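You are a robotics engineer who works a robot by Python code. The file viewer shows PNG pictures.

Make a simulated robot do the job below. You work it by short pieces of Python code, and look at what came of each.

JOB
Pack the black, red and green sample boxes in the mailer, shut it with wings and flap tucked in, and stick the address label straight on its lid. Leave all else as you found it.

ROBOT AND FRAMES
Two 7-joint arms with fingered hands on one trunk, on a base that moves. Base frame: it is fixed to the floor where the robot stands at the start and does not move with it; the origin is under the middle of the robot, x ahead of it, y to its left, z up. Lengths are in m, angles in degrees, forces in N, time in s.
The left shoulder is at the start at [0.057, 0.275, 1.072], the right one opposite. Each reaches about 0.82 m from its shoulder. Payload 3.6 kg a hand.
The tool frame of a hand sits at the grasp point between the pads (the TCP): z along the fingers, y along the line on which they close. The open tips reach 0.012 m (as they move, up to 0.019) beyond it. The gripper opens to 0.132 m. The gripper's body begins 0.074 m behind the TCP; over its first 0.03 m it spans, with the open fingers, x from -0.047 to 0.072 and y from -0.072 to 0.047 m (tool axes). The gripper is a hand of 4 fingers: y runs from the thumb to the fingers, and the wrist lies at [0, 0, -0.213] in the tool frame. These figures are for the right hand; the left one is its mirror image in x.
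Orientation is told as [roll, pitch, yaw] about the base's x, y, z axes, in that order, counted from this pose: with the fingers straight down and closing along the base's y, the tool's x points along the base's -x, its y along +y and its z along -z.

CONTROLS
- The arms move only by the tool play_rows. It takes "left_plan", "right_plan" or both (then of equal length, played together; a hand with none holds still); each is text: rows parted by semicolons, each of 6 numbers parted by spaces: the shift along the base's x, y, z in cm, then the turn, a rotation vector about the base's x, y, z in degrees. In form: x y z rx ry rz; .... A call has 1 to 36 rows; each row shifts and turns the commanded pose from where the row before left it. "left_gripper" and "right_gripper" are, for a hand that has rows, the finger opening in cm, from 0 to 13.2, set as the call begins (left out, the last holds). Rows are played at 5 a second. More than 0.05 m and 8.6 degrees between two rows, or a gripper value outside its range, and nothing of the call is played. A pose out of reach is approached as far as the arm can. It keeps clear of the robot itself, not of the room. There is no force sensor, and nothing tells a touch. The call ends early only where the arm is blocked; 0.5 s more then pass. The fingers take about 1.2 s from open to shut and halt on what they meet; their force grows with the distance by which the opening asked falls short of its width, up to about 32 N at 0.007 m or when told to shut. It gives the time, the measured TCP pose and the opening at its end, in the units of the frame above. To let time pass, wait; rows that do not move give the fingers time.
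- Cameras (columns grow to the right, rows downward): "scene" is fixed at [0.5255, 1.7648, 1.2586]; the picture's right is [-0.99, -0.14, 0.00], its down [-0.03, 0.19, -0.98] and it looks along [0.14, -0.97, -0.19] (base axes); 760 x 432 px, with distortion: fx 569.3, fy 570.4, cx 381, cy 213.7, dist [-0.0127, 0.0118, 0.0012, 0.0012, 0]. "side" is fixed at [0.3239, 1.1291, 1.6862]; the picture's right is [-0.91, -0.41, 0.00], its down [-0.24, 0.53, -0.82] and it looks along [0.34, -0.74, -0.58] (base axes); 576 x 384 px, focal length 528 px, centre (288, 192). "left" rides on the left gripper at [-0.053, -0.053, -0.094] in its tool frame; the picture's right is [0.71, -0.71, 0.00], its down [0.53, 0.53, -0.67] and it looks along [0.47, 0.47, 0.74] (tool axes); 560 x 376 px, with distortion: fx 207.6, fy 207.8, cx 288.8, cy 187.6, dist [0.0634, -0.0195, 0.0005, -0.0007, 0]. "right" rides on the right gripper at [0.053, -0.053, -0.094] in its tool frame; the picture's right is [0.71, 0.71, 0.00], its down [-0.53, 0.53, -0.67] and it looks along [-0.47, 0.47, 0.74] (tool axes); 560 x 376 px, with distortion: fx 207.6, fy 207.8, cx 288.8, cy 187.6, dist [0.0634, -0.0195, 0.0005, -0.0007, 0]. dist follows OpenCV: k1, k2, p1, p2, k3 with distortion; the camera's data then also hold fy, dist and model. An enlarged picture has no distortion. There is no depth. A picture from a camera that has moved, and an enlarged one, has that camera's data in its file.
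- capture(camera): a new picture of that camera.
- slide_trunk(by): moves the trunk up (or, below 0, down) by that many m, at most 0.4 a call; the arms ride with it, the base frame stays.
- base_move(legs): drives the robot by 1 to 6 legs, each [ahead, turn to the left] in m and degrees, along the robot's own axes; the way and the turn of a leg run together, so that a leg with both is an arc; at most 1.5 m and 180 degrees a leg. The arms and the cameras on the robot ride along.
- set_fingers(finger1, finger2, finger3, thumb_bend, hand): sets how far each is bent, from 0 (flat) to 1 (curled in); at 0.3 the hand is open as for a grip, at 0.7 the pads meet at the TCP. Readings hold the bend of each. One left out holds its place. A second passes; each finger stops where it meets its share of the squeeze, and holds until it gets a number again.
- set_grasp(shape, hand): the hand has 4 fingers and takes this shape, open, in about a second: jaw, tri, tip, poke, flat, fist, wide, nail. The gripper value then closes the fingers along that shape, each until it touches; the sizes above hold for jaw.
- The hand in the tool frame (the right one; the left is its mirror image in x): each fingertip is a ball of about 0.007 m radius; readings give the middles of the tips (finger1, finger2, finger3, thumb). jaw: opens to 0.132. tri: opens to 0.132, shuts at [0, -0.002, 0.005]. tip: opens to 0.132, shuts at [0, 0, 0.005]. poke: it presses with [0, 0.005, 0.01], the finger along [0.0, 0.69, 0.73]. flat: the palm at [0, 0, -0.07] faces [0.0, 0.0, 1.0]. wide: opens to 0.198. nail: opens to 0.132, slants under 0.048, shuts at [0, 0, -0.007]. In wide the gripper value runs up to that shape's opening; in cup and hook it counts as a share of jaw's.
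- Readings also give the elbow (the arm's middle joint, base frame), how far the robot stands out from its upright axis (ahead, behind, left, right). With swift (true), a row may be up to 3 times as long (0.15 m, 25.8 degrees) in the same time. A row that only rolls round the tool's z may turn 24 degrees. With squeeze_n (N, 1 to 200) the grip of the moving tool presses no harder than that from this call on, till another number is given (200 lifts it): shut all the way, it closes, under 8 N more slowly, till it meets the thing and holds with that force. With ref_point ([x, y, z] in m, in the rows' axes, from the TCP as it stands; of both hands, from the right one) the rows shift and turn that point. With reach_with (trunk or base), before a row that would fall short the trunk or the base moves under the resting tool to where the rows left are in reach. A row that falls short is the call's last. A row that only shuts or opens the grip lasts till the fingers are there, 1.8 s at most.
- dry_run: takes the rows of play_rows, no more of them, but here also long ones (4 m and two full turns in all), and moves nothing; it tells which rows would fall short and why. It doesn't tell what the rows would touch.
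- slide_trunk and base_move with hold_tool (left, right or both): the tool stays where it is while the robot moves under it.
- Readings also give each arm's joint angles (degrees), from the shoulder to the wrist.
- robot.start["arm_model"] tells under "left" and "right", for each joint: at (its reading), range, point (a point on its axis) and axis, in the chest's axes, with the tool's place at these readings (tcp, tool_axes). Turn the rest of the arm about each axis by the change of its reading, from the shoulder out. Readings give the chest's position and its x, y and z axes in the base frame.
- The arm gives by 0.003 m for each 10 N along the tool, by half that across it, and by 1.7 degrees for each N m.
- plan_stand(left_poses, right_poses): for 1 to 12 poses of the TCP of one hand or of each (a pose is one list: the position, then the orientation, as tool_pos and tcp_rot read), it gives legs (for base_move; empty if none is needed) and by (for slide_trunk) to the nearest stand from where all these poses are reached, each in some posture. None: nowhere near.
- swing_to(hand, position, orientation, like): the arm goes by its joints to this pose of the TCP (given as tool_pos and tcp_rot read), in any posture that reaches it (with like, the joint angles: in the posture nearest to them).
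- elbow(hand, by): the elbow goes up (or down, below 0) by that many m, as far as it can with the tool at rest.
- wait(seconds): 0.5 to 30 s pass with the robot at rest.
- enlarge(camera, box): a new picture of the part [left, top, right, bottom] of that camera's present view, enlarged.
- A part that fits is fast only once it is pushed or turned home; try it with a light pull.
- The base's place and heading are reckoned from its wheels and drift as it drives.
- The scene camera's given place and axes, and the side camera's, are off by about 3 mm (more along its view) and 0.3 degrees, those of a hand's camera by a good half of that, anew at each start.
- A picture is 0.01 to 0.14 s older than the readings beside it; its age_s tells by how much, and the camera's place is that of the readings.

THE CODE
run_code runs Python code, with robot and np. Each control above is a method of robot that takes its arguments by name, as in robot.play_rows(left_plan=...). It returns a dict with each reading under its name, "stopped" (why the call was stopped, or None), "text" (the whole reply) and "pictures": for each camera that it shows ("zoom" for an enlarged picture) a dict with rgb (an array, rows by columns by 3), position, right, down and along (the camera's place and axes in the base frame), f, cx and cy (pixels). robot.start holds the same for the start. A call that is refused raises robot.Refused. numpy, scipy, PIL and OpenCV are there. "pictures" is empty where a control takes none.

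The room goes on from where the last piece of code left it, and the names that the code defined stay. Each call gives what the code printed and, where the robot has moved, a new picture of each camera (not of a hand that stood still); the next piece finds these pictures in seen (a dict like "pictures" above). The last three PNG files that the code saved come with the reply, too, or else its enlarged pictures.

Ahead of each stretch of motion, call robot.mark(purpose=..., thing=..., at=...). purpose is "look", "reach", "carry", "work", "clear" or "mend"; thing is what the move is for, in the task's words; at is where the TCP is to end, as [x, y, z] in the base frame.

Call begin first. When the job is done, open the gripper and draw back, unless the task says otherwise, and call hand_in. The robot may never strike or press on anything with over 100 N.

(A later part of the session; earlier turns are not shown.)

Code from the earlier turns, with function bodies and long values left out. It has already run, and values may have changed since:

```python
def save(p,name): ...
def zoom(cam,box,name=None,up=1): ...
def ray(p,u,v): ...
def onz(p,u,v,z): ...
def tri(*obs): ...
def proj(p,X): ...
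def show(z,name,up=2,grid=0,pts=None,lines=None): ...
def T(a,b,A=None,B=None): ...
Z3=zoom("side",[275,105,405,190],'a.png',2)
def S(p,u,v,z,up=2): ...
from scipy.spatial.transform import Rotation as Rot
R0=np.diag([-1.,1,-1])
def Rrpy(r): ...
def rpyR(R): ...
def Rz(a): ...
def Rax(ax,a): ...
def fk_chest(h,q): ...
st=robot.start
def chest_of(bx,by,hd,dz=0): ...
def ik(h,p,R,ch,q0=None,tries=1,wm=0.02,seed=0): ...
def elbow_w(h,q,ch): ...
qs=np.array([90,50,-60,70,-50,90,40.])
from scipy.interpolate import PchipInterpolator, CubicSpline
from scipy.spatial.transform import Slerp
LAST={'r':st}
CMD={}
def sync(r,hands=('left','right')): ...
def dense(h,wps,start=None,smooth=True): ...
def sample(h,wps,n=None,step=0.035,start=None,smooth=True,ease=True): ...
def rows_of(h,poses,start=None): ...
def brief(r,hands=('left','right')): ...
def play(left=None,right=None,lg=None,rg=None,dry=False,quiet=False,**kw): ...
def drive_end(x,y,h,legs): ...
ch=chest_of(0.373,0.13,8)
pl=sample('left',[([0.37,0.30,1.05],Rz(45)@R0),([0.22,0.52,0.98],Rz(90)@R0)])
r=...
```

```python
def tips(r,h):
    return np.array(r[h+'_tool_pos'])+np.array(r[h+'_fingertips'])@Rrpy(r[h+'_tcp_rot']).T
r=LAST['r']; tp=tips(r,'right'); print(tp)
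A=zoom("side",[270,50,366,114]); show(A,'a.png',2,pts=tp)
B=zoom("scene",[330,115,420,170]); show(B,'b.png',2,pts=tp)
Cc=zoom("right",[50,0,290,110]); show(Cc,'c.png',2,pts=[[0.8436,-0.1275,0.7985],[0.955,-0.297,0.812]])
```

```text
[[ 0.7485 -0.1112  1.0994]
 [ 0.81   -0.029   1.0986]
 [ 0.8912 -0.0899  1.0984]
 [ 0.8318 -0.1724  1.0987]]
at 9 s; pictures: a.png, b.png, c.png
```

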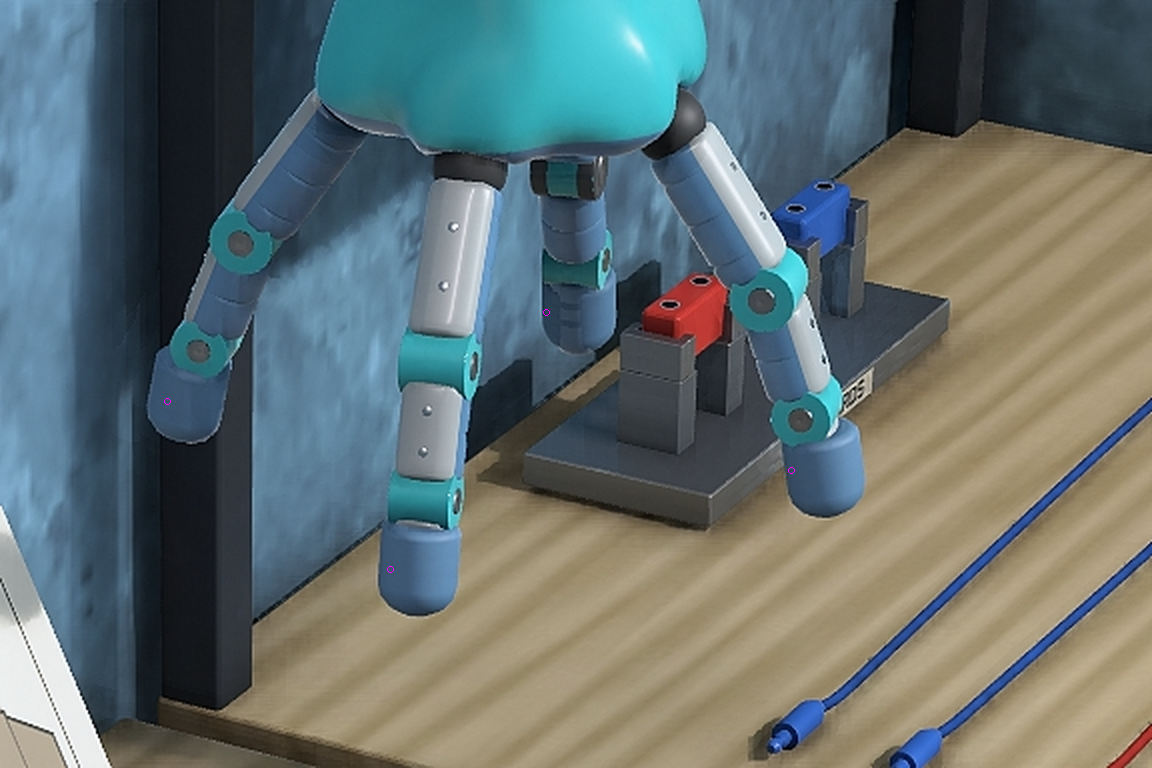

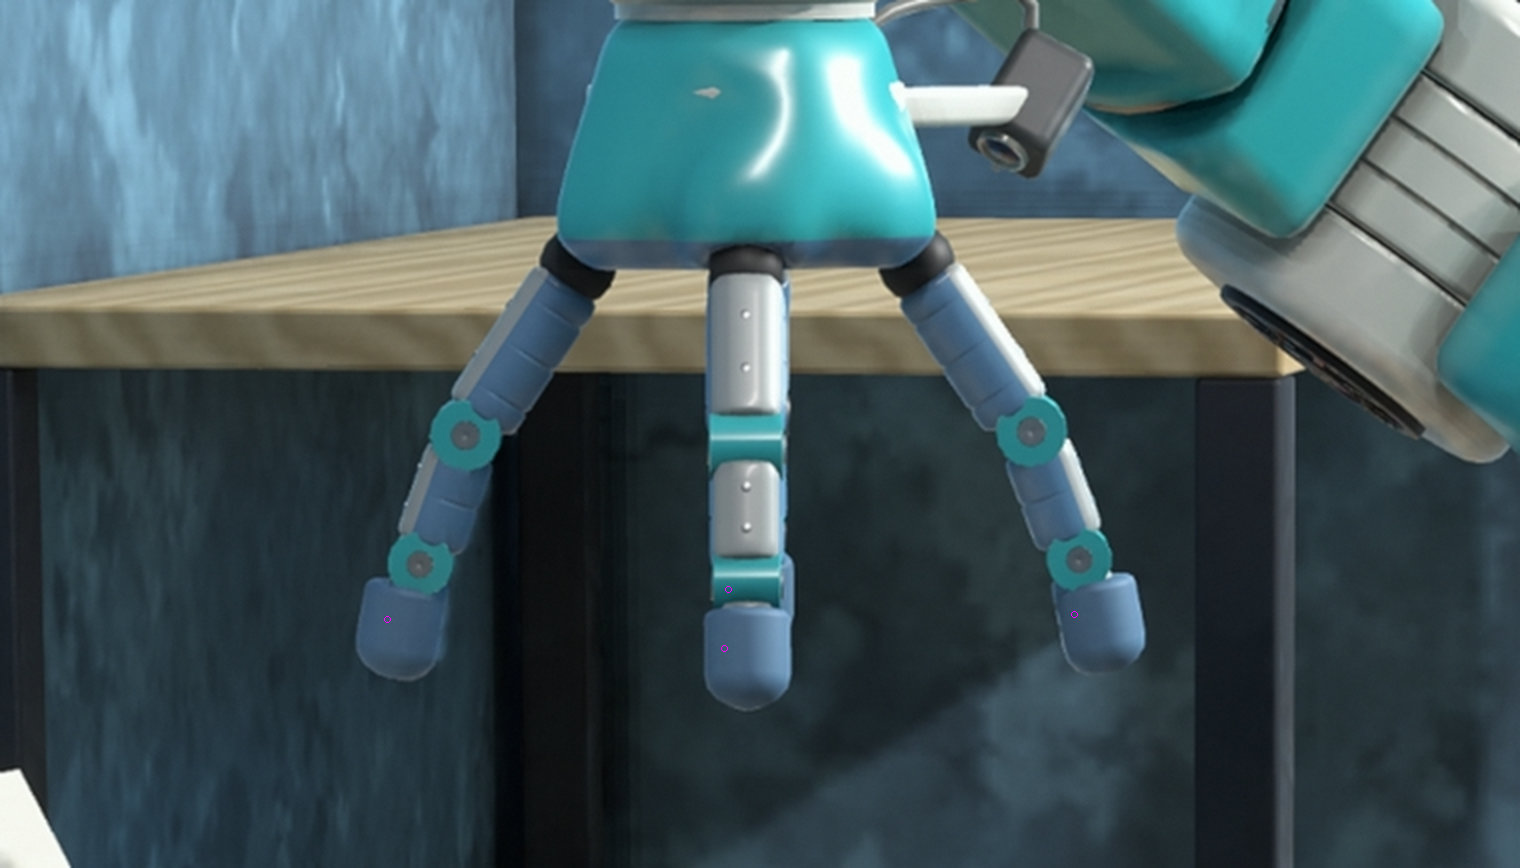

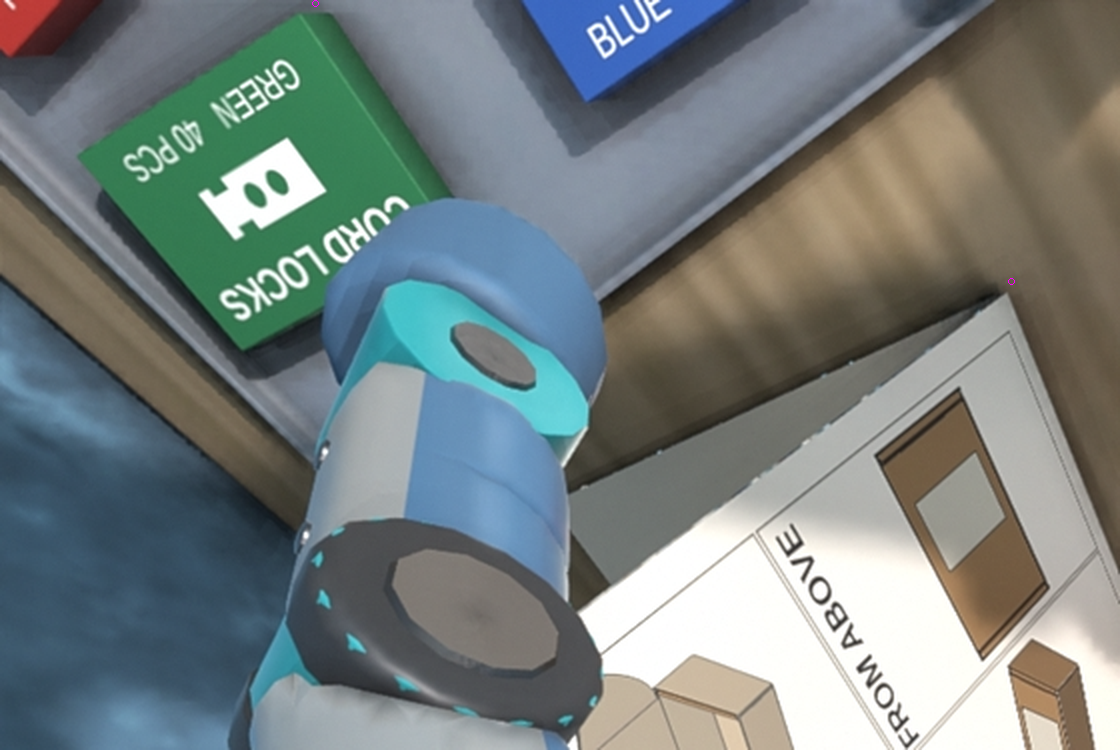

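```python
OBS={}  # saved zooms
OBS['R0a']=Cc; OBS['sideTip0']=A; OBS['sceneTip0']=B; TIP0=tp.copy()
for n,uv in {'redFL':(222,257),'redFR':(299,198),'redBR':(108,142),'grnFR':(159,284),'blkFL':(562,334),'blkFR':(595,264),'blkBR':(371,232),'blkBL':(331,298),'bluFL':(414,459),'bluFR':(499,394),'bluBR':(299,323),'bluBL':(211,385)}.items(): print(n,S(Z3,*uv,0.812))
for n,uv in {'gFR':(302,14),'gBR':(78,155),'gBL':(243,350),'bluBL':(588,101),'redBL':(4,52)}.items(): print(n,S(Cc,*uv,0.812),S(Cc,*uv,0.816))
A=zoom("side",[330,0,450,140],'a.png',2); B=zoom("scene",[380,115,450,240],'b.png',2)
pr=sample('right',[([0.85,-0.28,1.03],Rz(9)@R0),([0.856,-0.345,0.93],Rz(9)@R0)])
play(right=pr,dry=True)
```

```text
redFL [ 0.9436 -0.3309  0.812 ]
redFR [ 0.935  -0.3873  0.812 ]
redBR [ 1.0231 -0.3992  0.812 ]
grnFR [ 0.9571 -0.3015  0.812 ]
blkFL [ 0.8041 -0.3292  0.812 ]
blkFR [ 0.8111 -0.3852  0.812 ]
blkBR [ 0.8989 -0.3732  0.812 ]
blkBL [ 0.8933 -0.3186  0.812 ]
bluFL [ 0.8216 -0.2225  0.812 ]
bluFR [ 0.81   -0.2781  0.812 ]
bluBR [ 0.897 -0.296  0.812]
bluBL [ 0.9088 -0.2402  0.812 ]
gFR [ 0.9603 -0.2982  0.812 ] [ 0.9584 -0.2968  0.816 ]
gBR [ 1.0478 -0.3234  0.812 ] [ 1.045  -0.3217  0.816 ]
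gBL [ 1.0634 -0.2689  0.812 ] [ 1.0604 -0.2678  0.816 ]
bluBL [ 0.9121 -0.2383  0.812 ] [ 0.9107 -0.2376  0.816 ]
redBL [ 1.0377 -0.3456  0.812 ] [ 1.035  -0.3437  0.816 ]
every row is in reach
right fingertips at the last pose, as now bent (base frame): [[0.784, -0.356, 0.926], [0.843, -0.273, 0.926], [0.926, -0.333, 0.926], [0.866, -0.417, 0.927]]
at 9 s; pictures: scene, side, a.png, b.png
```

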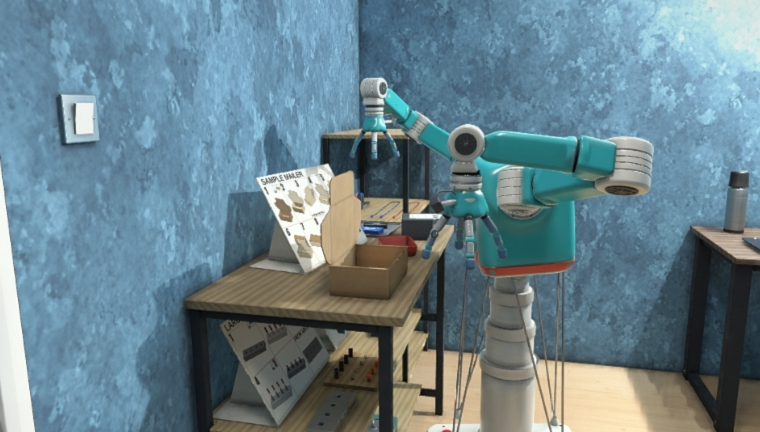

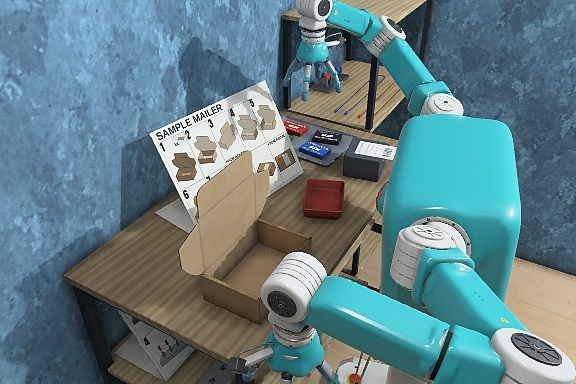

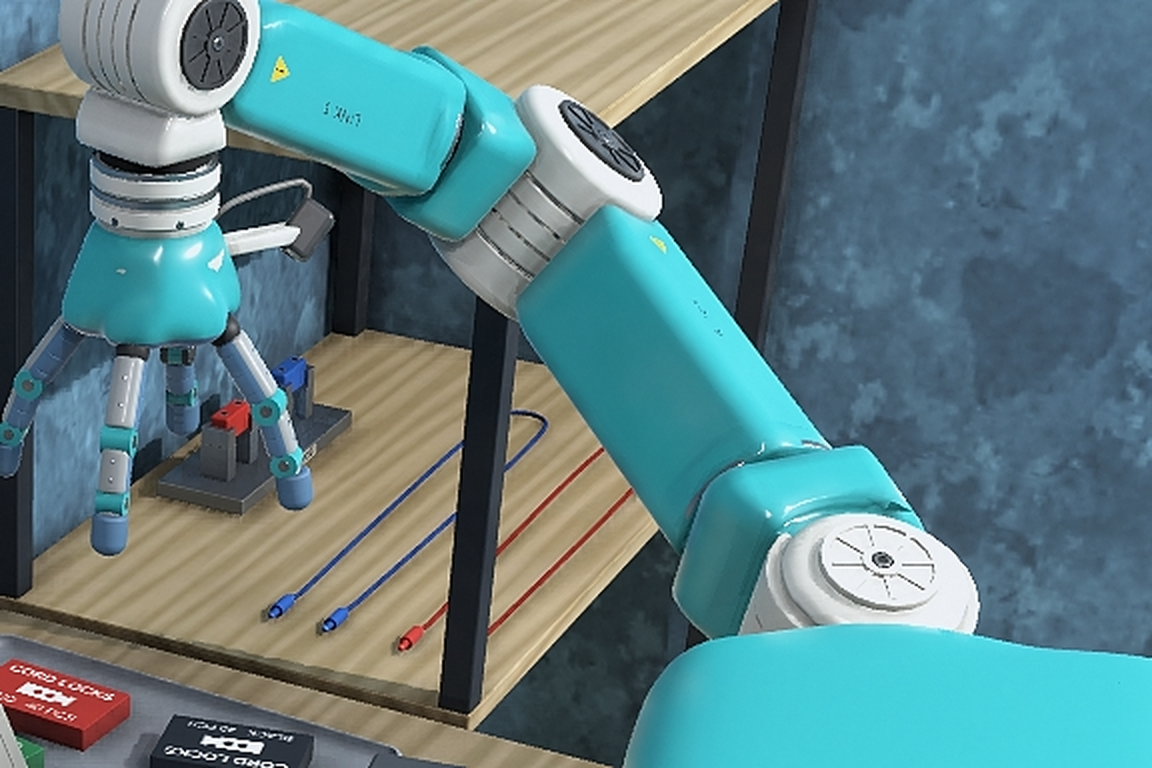

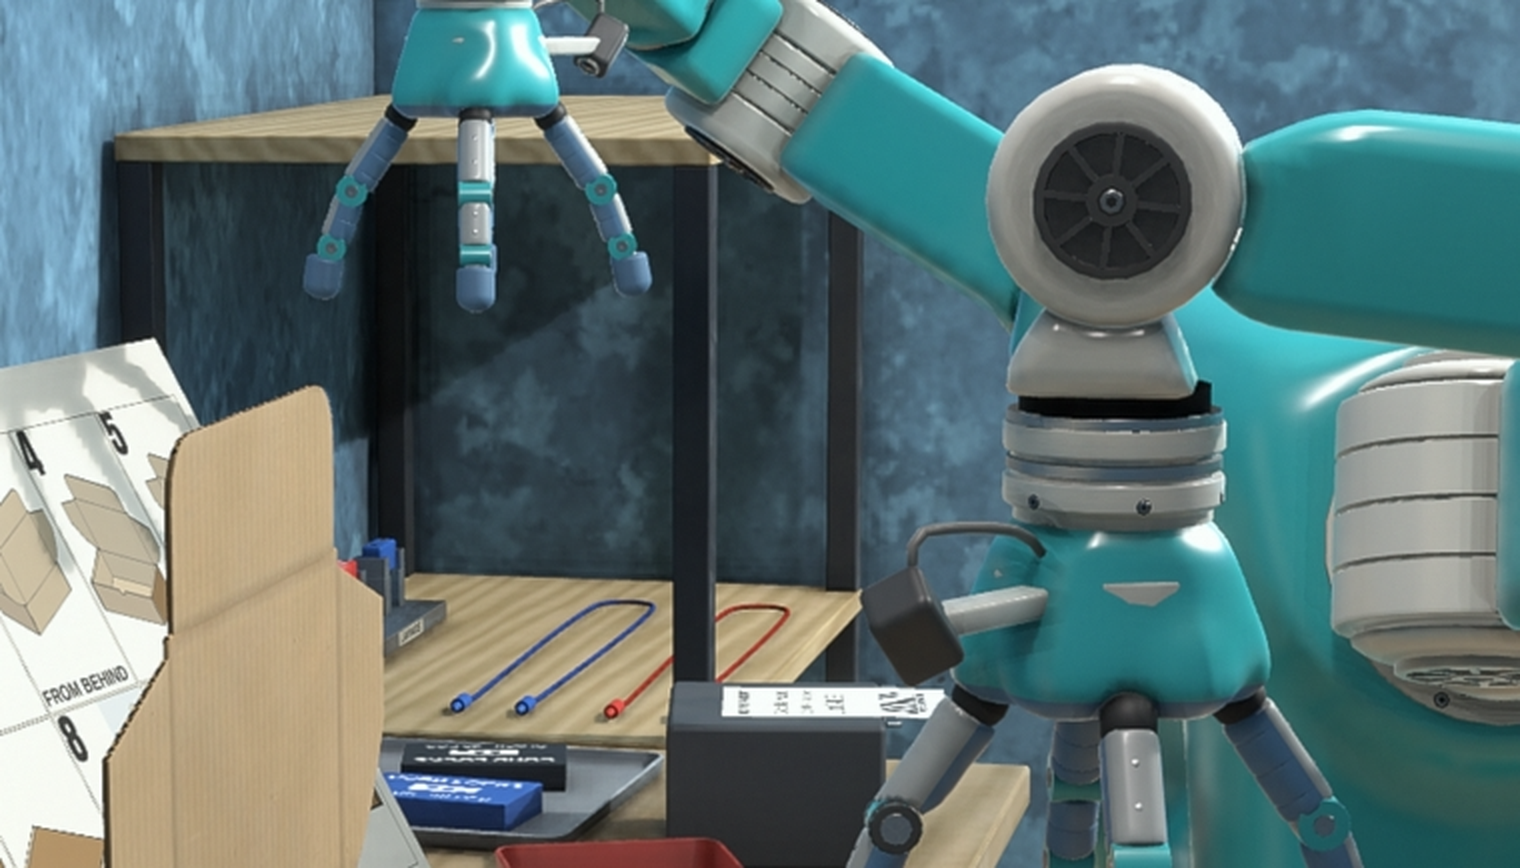

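```python
robot.mark(purpose="reach",thing="black sample box",at=[0.856,-0.349,0.82])
pr=sample('right',[([0.85,-0.28,1.03],Rz(8)@R0),([0.856,-0.349,0.915],Rz(7)@R0)])
r=play(right=pr,rg=10.2); print(r['right_fingertips'],r['right_bend'])
A=zoom("right",[130,0,430,200],'a.png',2); OBS['R1a']=A
B=zoom("right",[0,0,300,200],'b.png',2); OBS['R1b']=B
```

```text
stopped: None t 12.5 base [0.3795, 0.1388, 8.1] chest [0.3961, 0.1405, 1.0501]
  right [0.8543, -0.3484, 0.9166] [-0.2, -0.3, 7.0] gap 0.0993 q [79.6, 104.2, -77.5, 97.4, -74.4, 84.5, 101.9] elb [0.5731, -0.4131, 1.1506] err mm [-1.7  0.6  1.6]
[[0.0578, 0.0004, 0.006], [-0.0003, 0.0581, 0.0062], [-0.0579, 0.0008, 0.0064], [-0.0001, -0.0571, 0.0052]] [0.39, 0.39, 0.39, 0.41]
at 13 s; pictures: scene, right, side, a.png, b.png
```

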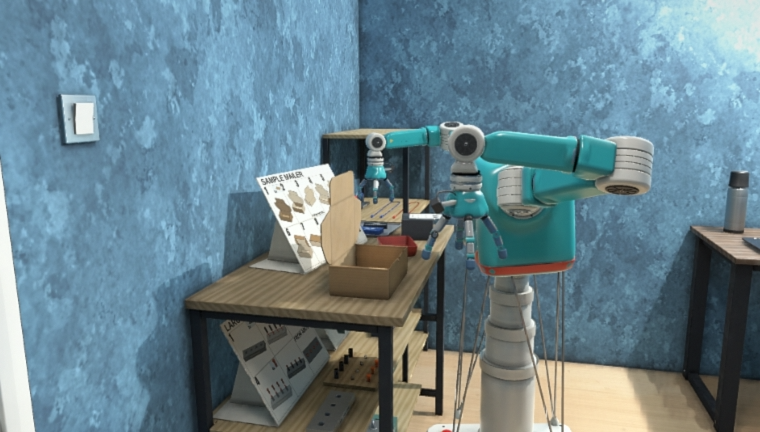

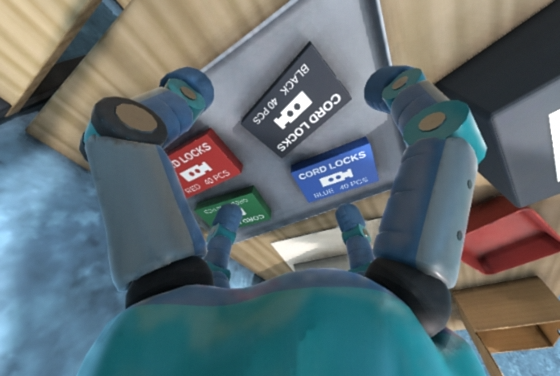

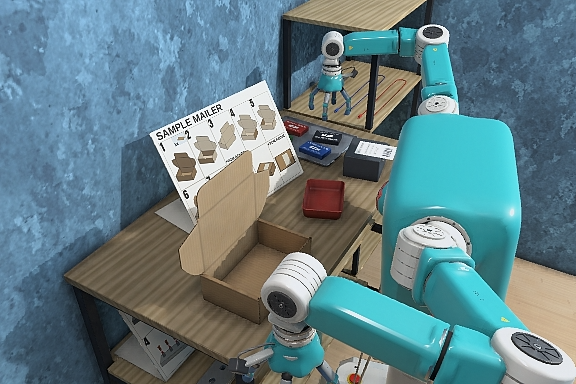

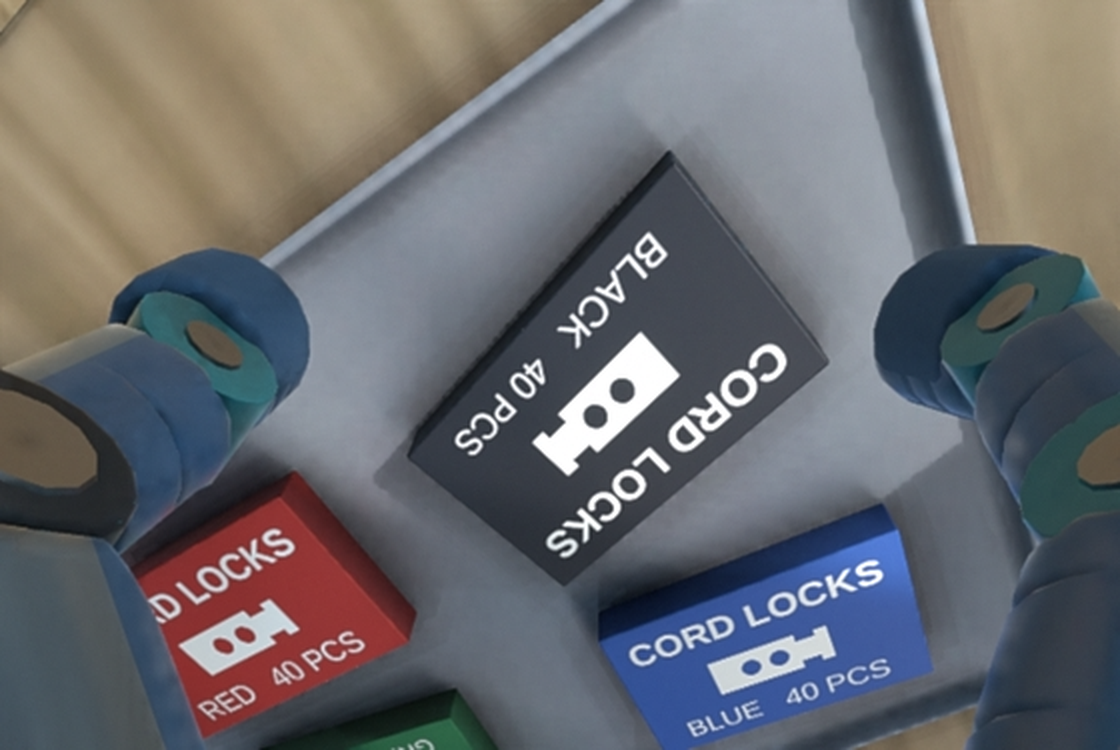

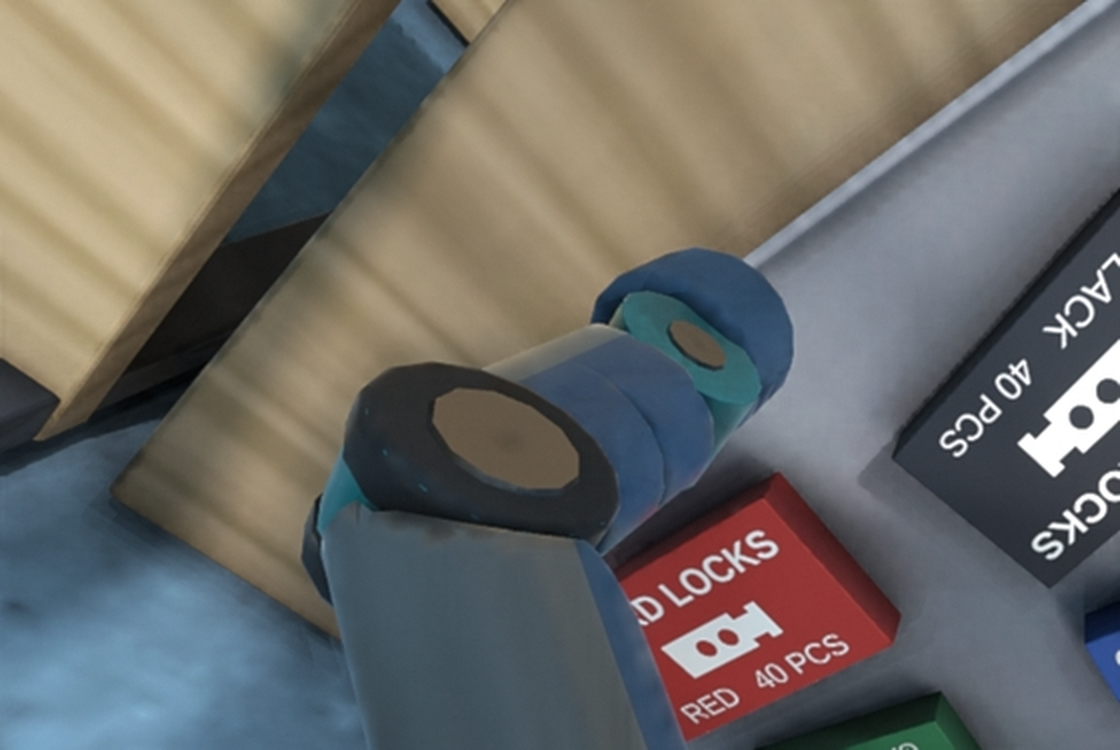

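```python
A=OBS['R1a']; R0a=OBS['R0a']
print('green FR top',T((450,705),(302,14),A,R0a),T((450,705),(159,284),A,Z3))
print('blue BL top',T((664,748),(588,101),A,R0a))
pts={'kFR':((669,153),(595,264)),'kFL':((827,361),(562,334)),'kBL':((566,585),(331,298)),'kBR':((407,457),(371,232)),'rFR':((284,492),(299,198)),'rFL':((409,641),(222,257)),'rFLb':((417,614),(222,290)),'rFRb':((295,472),(298,232)),'bFR':((897,543),(499,394)),'bFRb':((884,505),(497,428)),'bBR':((601,640),(299,323)),'bFL':((933,671),(414,459)),'gFR':((450,705),(159,284))}
for k,(a,b) in pts.items(): print(k,*T(a,b,A,Z3),S(A,*a,0.812),S(A,*a,0.815))
tp=tips(LAST['r'],'right'); TIP1=tp.copy()
A=zoom("side",[280,85,376,149]); show(A,'a.png',2,pts=tp); OBS['sideTip1']=A
B=zoom("scene",[340,185,430,240]); show(B,'b.png',2,pts=tp); OBS['sceneTip1']=B
```

```text
green FR top (array([ 0.9583, -0.2969,  0.8148]), [0.0007, 0.0007]) (array([ 0.956 , -0.2974,  0.8151]), [0.001, 0.001])
blue BL top (array([ 0.9109, -0.2376,  0.8164]), [0.0004, 0.0004])
kFR [ 0.8111 -0.3801  0.8148] [0.0016, 0.0016] [ 0.8127 -0.3793  0.812 ] [ 0.8126 -0.3797  0.815 ]
kFL [ 0.8042 -0.3229  0.8157] [0.002, 0.002] [ 0.806  -0.3206  0.812 ] [ 0.8061 -0.322   0.815 ]
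kBL [ 0.8929 -0.3121  0.8168] [0.0023, 0.0023] [ 0.8975 -0.309   0.812 ] [ 0.8962 -0.3105  0.815 ]
kBR [ 0.8997 -0.3678  0.8164] [0.0032, 0.0032] [ 0.9054 -0.3663  0.812 ] [ 0.9039 -0.3669  0.815 ]
rFR [ 0.9341 -0.3808  0.8168] [0.002, 0.002] [ 0.9396 -0.3799  0.812 ] [ 0.9376 -0.3804  0.815 ]
rFL [ 0.9437 -0.3258  0.8167] [0.0028, 0.0028] [ 0.9504 -0.323   0.812 ] [ 0.9483 -0.3243  0.815 ]
rFLb [ 0.9436 -0.3256  0.8023] [0.0029, 0.0029] [ 0.9407 -0.3288  0.812 ] [ 0.9387 -0.3301  0.815 ]
rFRb [ 0.935  -0.3808  0.8022] [0.003, 0.003] [ 0.9324 -0.3818  0.812 ] [ 0.9306 -0.3822  0.815 ]
bFR [ 0.8101 -0.2681  0.8184] [0.0034, 0.0034] [ 0.8135 -0.2622  0.812 ] [ 0.8134 -0.2644  0.815 ]
bFRb [ 0.8095 -0.2701  0.8026] [0.0021, 0.0021] [ 0.8114 -0.2757  0.812 ] [ 0.8113 -0.2777  0.815 ]
bBR [ 0.8969 -0.29    0.8168] [0.0025, 0.0025] [ 0.9019 -0.2861  0.812 ] [ 0.9005 -0.288   0.815 ]
bFL [ 0.8213 -0.2156  0.8168] [0.0022, 0.0022] [ 0.8238 -0.2098  0.812 ] [ 0.8236 -0.2128  0.815 ]
gFR [ 0.956  -0.2974  0.8151] [0.001, 0.001] [ 0.9596 -0.2953  0.812 ] [ 0.9573 -0.2971  0.815 ]
at 13 s; pictures: a.png, b.png
```

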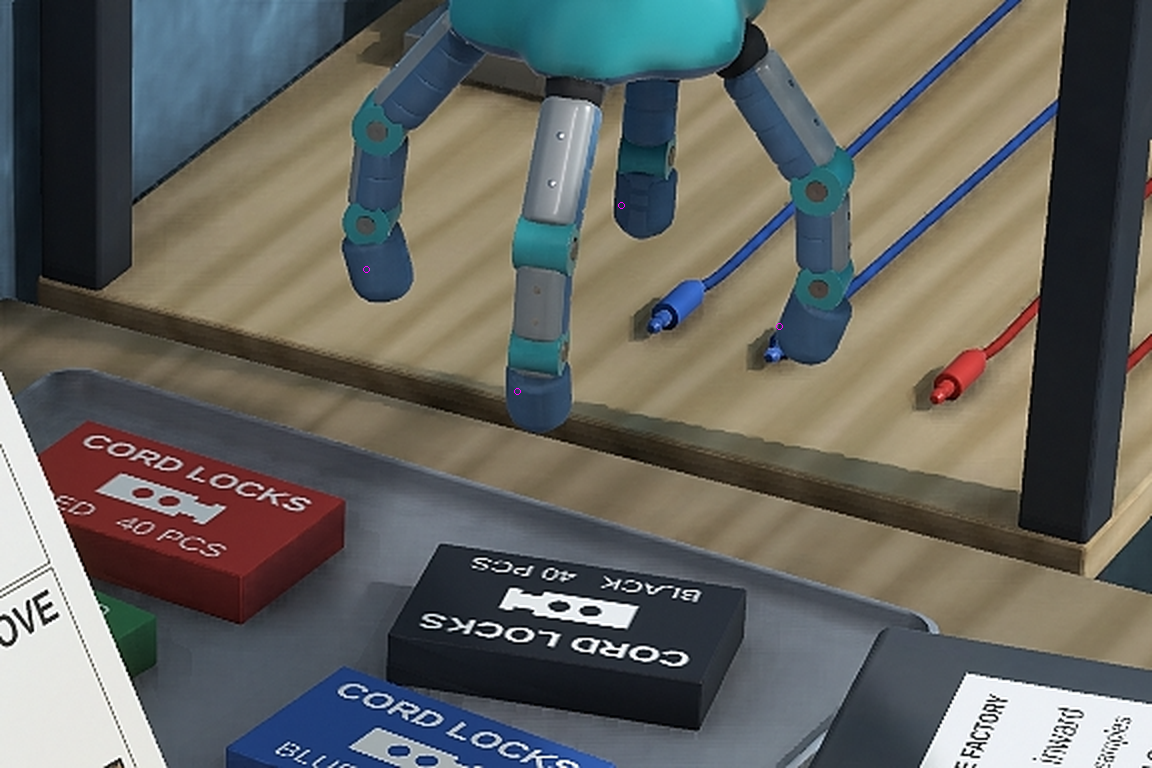

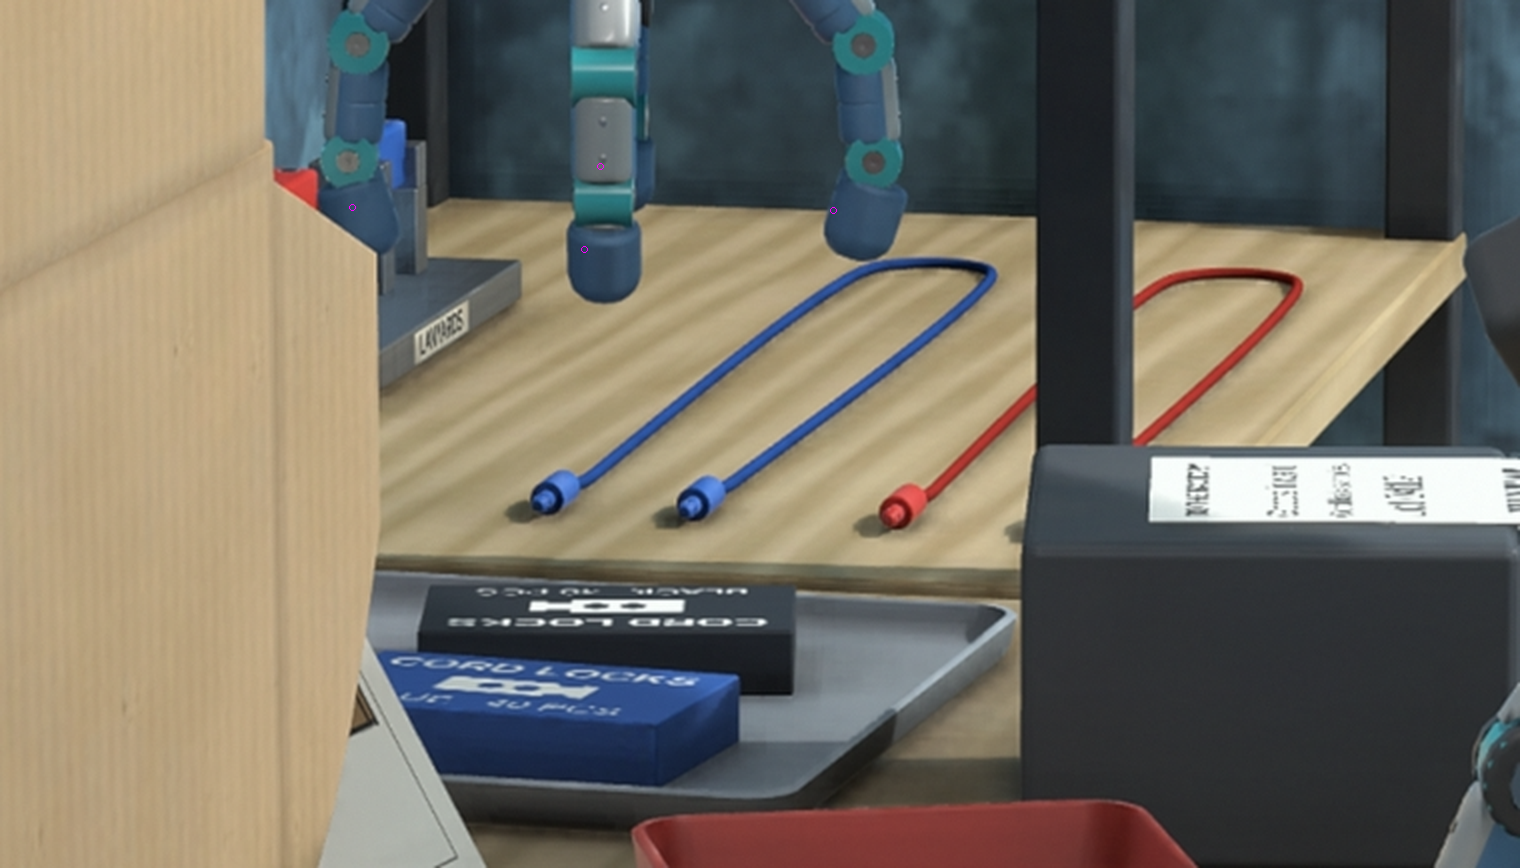

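```python
robot.mark(purpose="reach",thing="black sample box",at=[0.855,-0.346,0.818])
r=robot.set_fingers(finger2=0.48,thumb_bend=0.50,hand="right"); LAST['r']=r
print(r['right_fingertips'],r['right_bend'],r['right_tool_pos'])
ft=np.array(r['right_fingertips'])
if 0.040<ft[1,1]<0.047 and -0.05<ft[3,1]<-0.04:
    pr=sample('right',[([0.8555,-0.346,0.86],Rz(7.5)@R0),([0.8555,-0.346,0.818],None)],step=0.025)
    r=play(right=pr); print(r['right_fingertips'])
    A=zoom("right",[130,20,430,260],'a.png',2)
    B=zoom("side",[280,100,376,164],'b.png',2)
    C=zoom("scene",[340,195,430,250],'c.png',2)
```

```text
[[0.0578, 0.0004, 0.006], [0.0001, 0.0438, 0.0069], [-0.0579, 0.0008, 0.0064], [0.0003, -0.0391, 0.0046]] [0.39, 0.48, 0.39, 0.5] [0.8543, -0.3487, 0.9166]
at 14 s; pictures: scene, right, side
```

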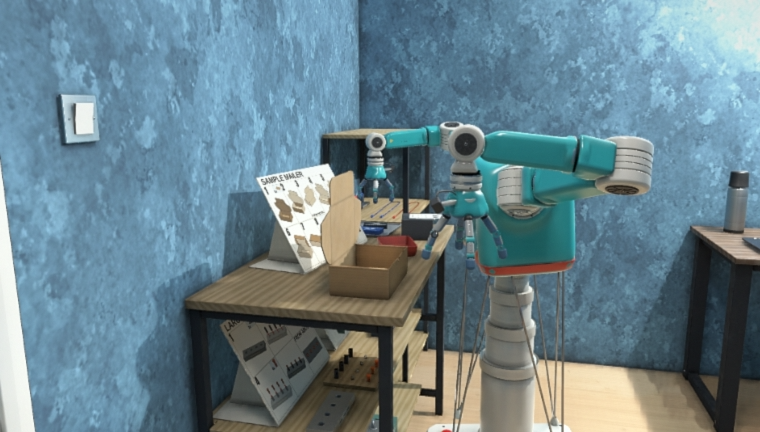

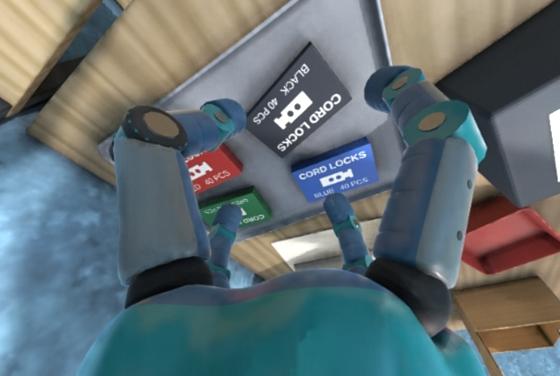

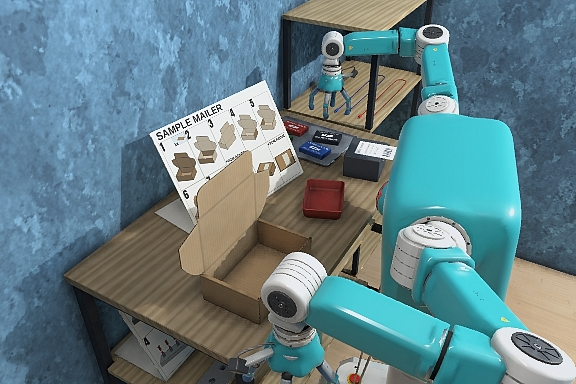

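```python
pr=sample('right',[([0.8555,-0.3472,0.86],Rz(7.5)@R0),([0.8555,-0.3472,0.8175],None)],step=0.025)
r=play(right=pr); print(r['right_fingertips'])
A=zoom("right",[130,20,430,260],'a.png',2)
B=zoom("side",[280,100,376,164],'b.png',2)
C=zoom("scene",[340,195,430,250],'c.png',2)
```

```text
stopped: None t 16.0 base [0.3795, 0.1389, 8.1] chest [0.3961, 0.1405, 1.0501]
  right [0.8561, -0.3481, 0.819] [-0.1, -0.2, 7.5] gap 0.0547 q [69.5, 100.1, -81.9, 98.4, -78.3, 69.7, 103.0] elb [0.5859, -0.4153, 1.1289] err mm [ 0.6 -0.9  1.5]
[[0.0578, 0.0004, 0.006], [0.0001, 0.0438, 0.0069], [-0.0579, 0.0008, 0.0064], [0.0003, -0.0391, 0.0046]]
at 16 s; pictures: scene, right, side, a.png, b.png, c.png
```

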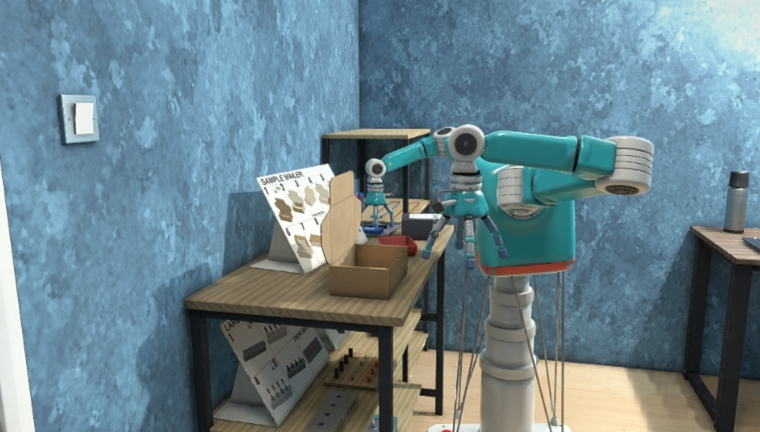

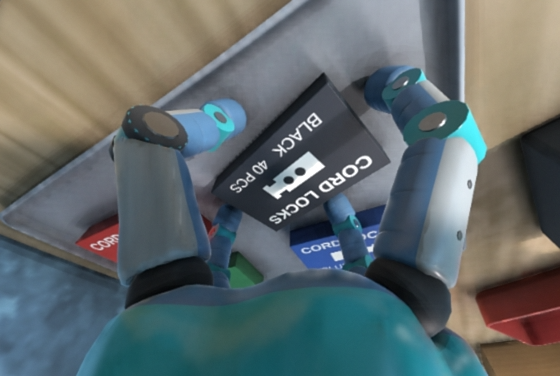

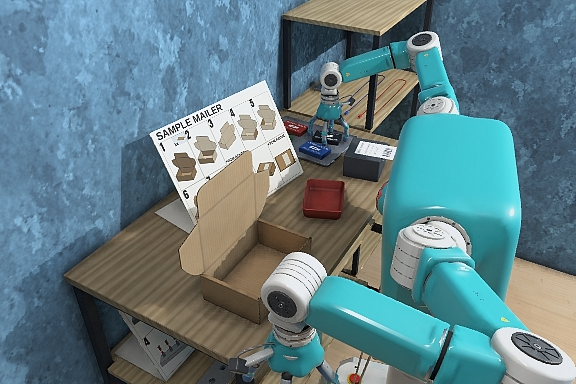

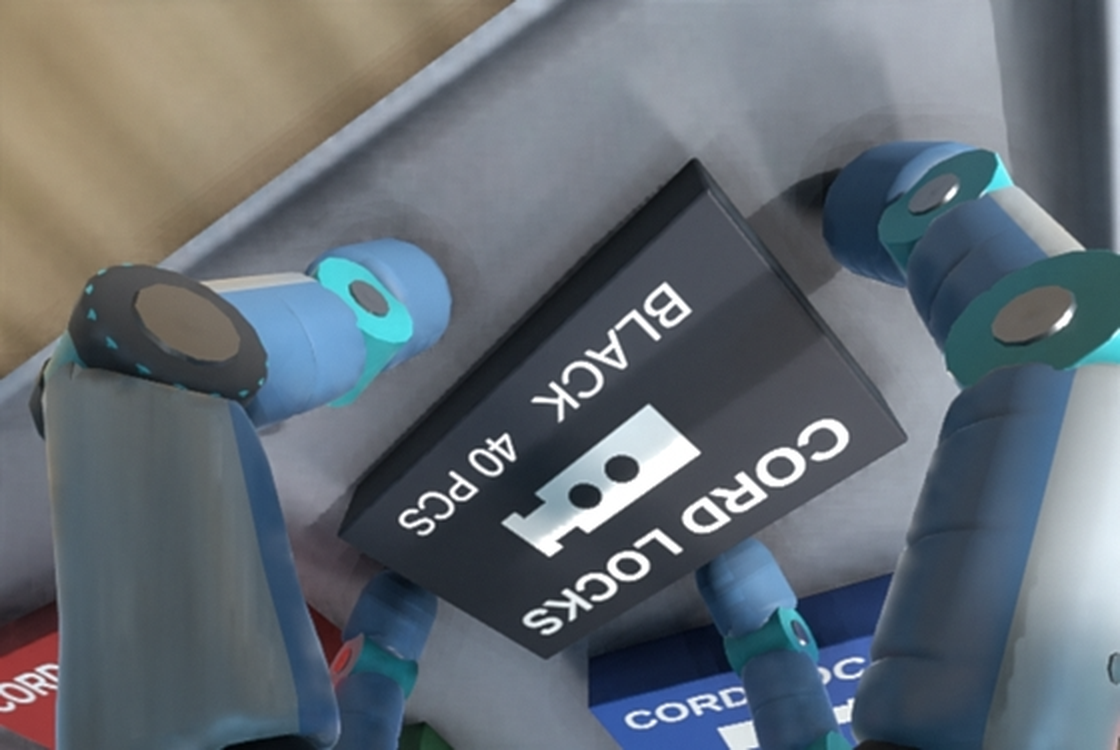

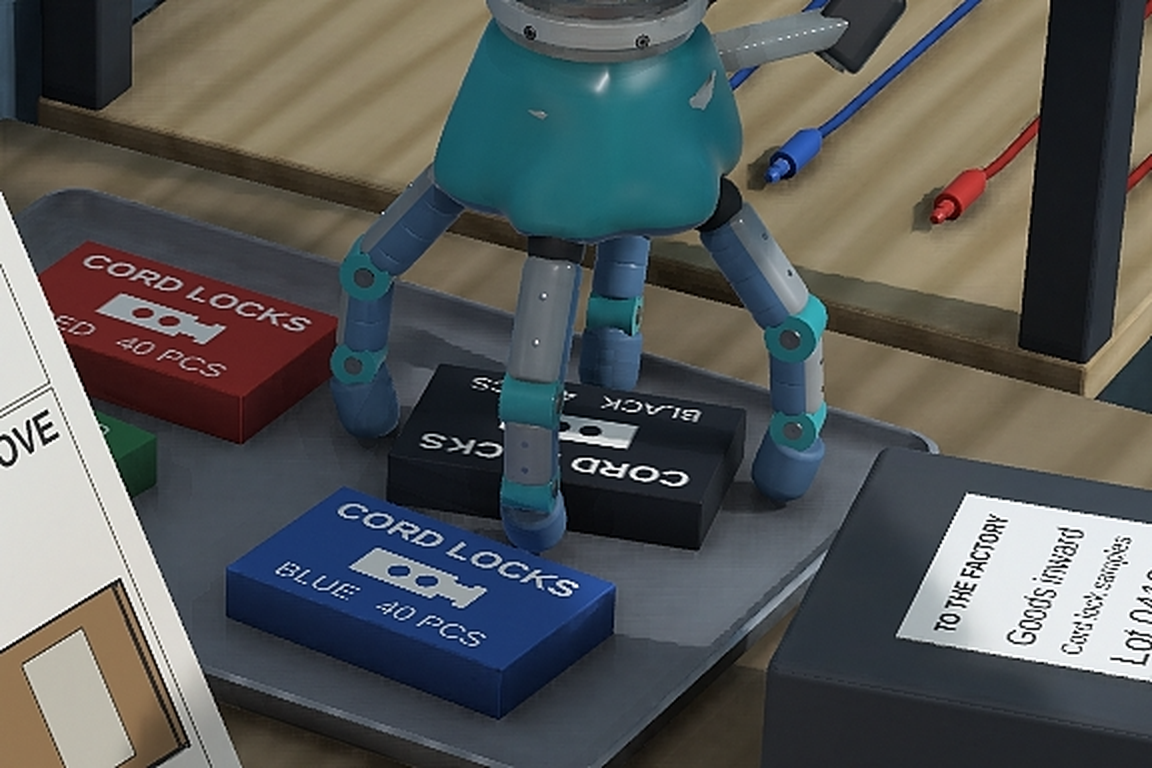

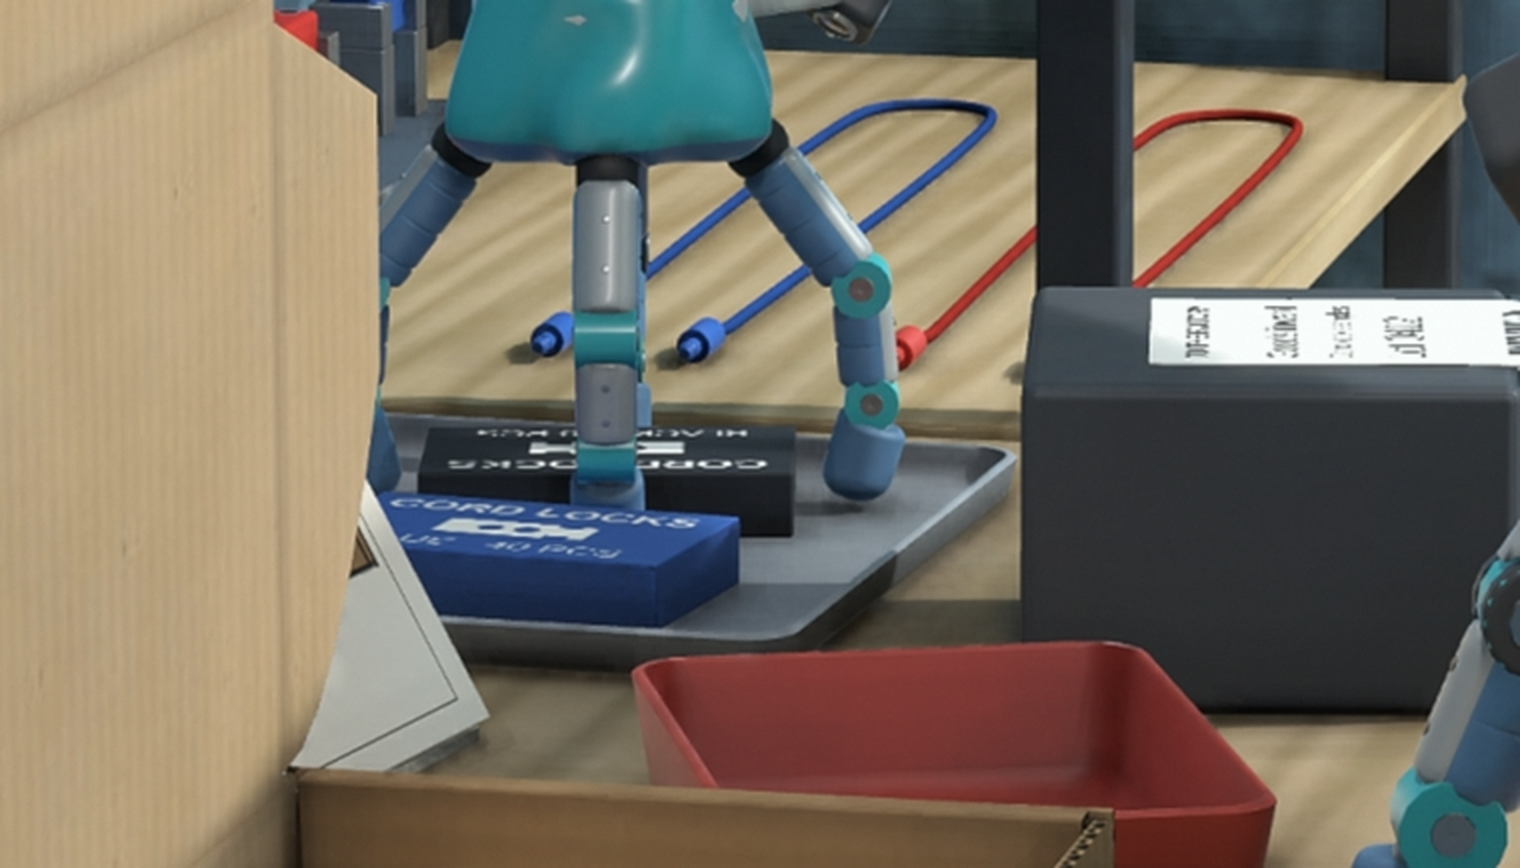

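```python
OBS['R2a']=A
robot.mark(purpose="reach",thing="black sample box",at=[0.855,-0.346,0.817])
r=play(right=[(np.array([0.8550,-0.3460,0.8168]),CMD['right'][1])],rg=4.0,squeeze_n=12); print(r['right_fingertips'],r['right_bend'])
robot.mark(purpose="carry",thing="black sample box",at=[0.755,0.324,0.822])
carry=[([0.853,-0.343,0.885],Rz(7.5)@R0),([0.79,-0.2,0.935],Rz(35)@R0),([0.735,0.10,0.94],Rz(80)@R0),([0.742,0.25,0.935],Rz(84.4)@R0),([0.753,0.324,0.925],Rz(84.4)@R0)]
pr=sample('right',carry); print(len(pr)); play(right=pr,dry=True)
r=play(right=pr[:5]); print(r['right_fingertips']); rest=pr[5:]
B=zoom("side",[280,85,376,149],'b.png',2)
```

```text
stopped: None t 17.2 base [0.3795, 0.1389, 8.1] chest [0.3962, 0.1405, 1.05]
  right [0.8544, -0.3461, 0.8196] [-0.2, -0.3, 7.5] gap 0.0603 q [69.5, 100.0, -81.8, 98.6, -78.4, 69.7, 103.2] elb [0.5859, -0.4153, 1.1289] err mm [-0.6 -0.1  2.8]
[[0.0485, 0.0004, 0.0054], [-0.0001, 0.0339, 0.0055], [-0.0479, 0.0005, 0.0051], [0.0005, -0.0288, 0.0046]] [0.44, 0.54, 0.44, 0.56]
28
every row is in reach
right fingertips at the last pose, as now bent (base frame): [[0.747, 0.276, 0.922], [0.718, 0.328, 0.922], [0.757, 0.373, 0.922], [0.781, 0.322, 0.922]]
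stopped: None t 18.6 base [0.3795, 0.1389, 8.1] chest [0.3961, 0.1405, 1.05]
  right [0.8454, -0.3312, 0.9026] [-0.3, -0.2, 12.8] gap 0.0606 q [75.8, 104.5, -75.2, 102.2, -75.3, 82.2, 100.1] elb [0.5681, -0.4168, 1.149] err mm [-1.6  0.7  2.4]
[[0.0485, 0.0004, 0.0054], [-0.0001, 0.0339, 0.0055], [-0.0479, 0.0005, 0.0051], [0.0005, -0.0288, 0.0046]]
at 19 s; pictures: scene, right, side, b.png
```

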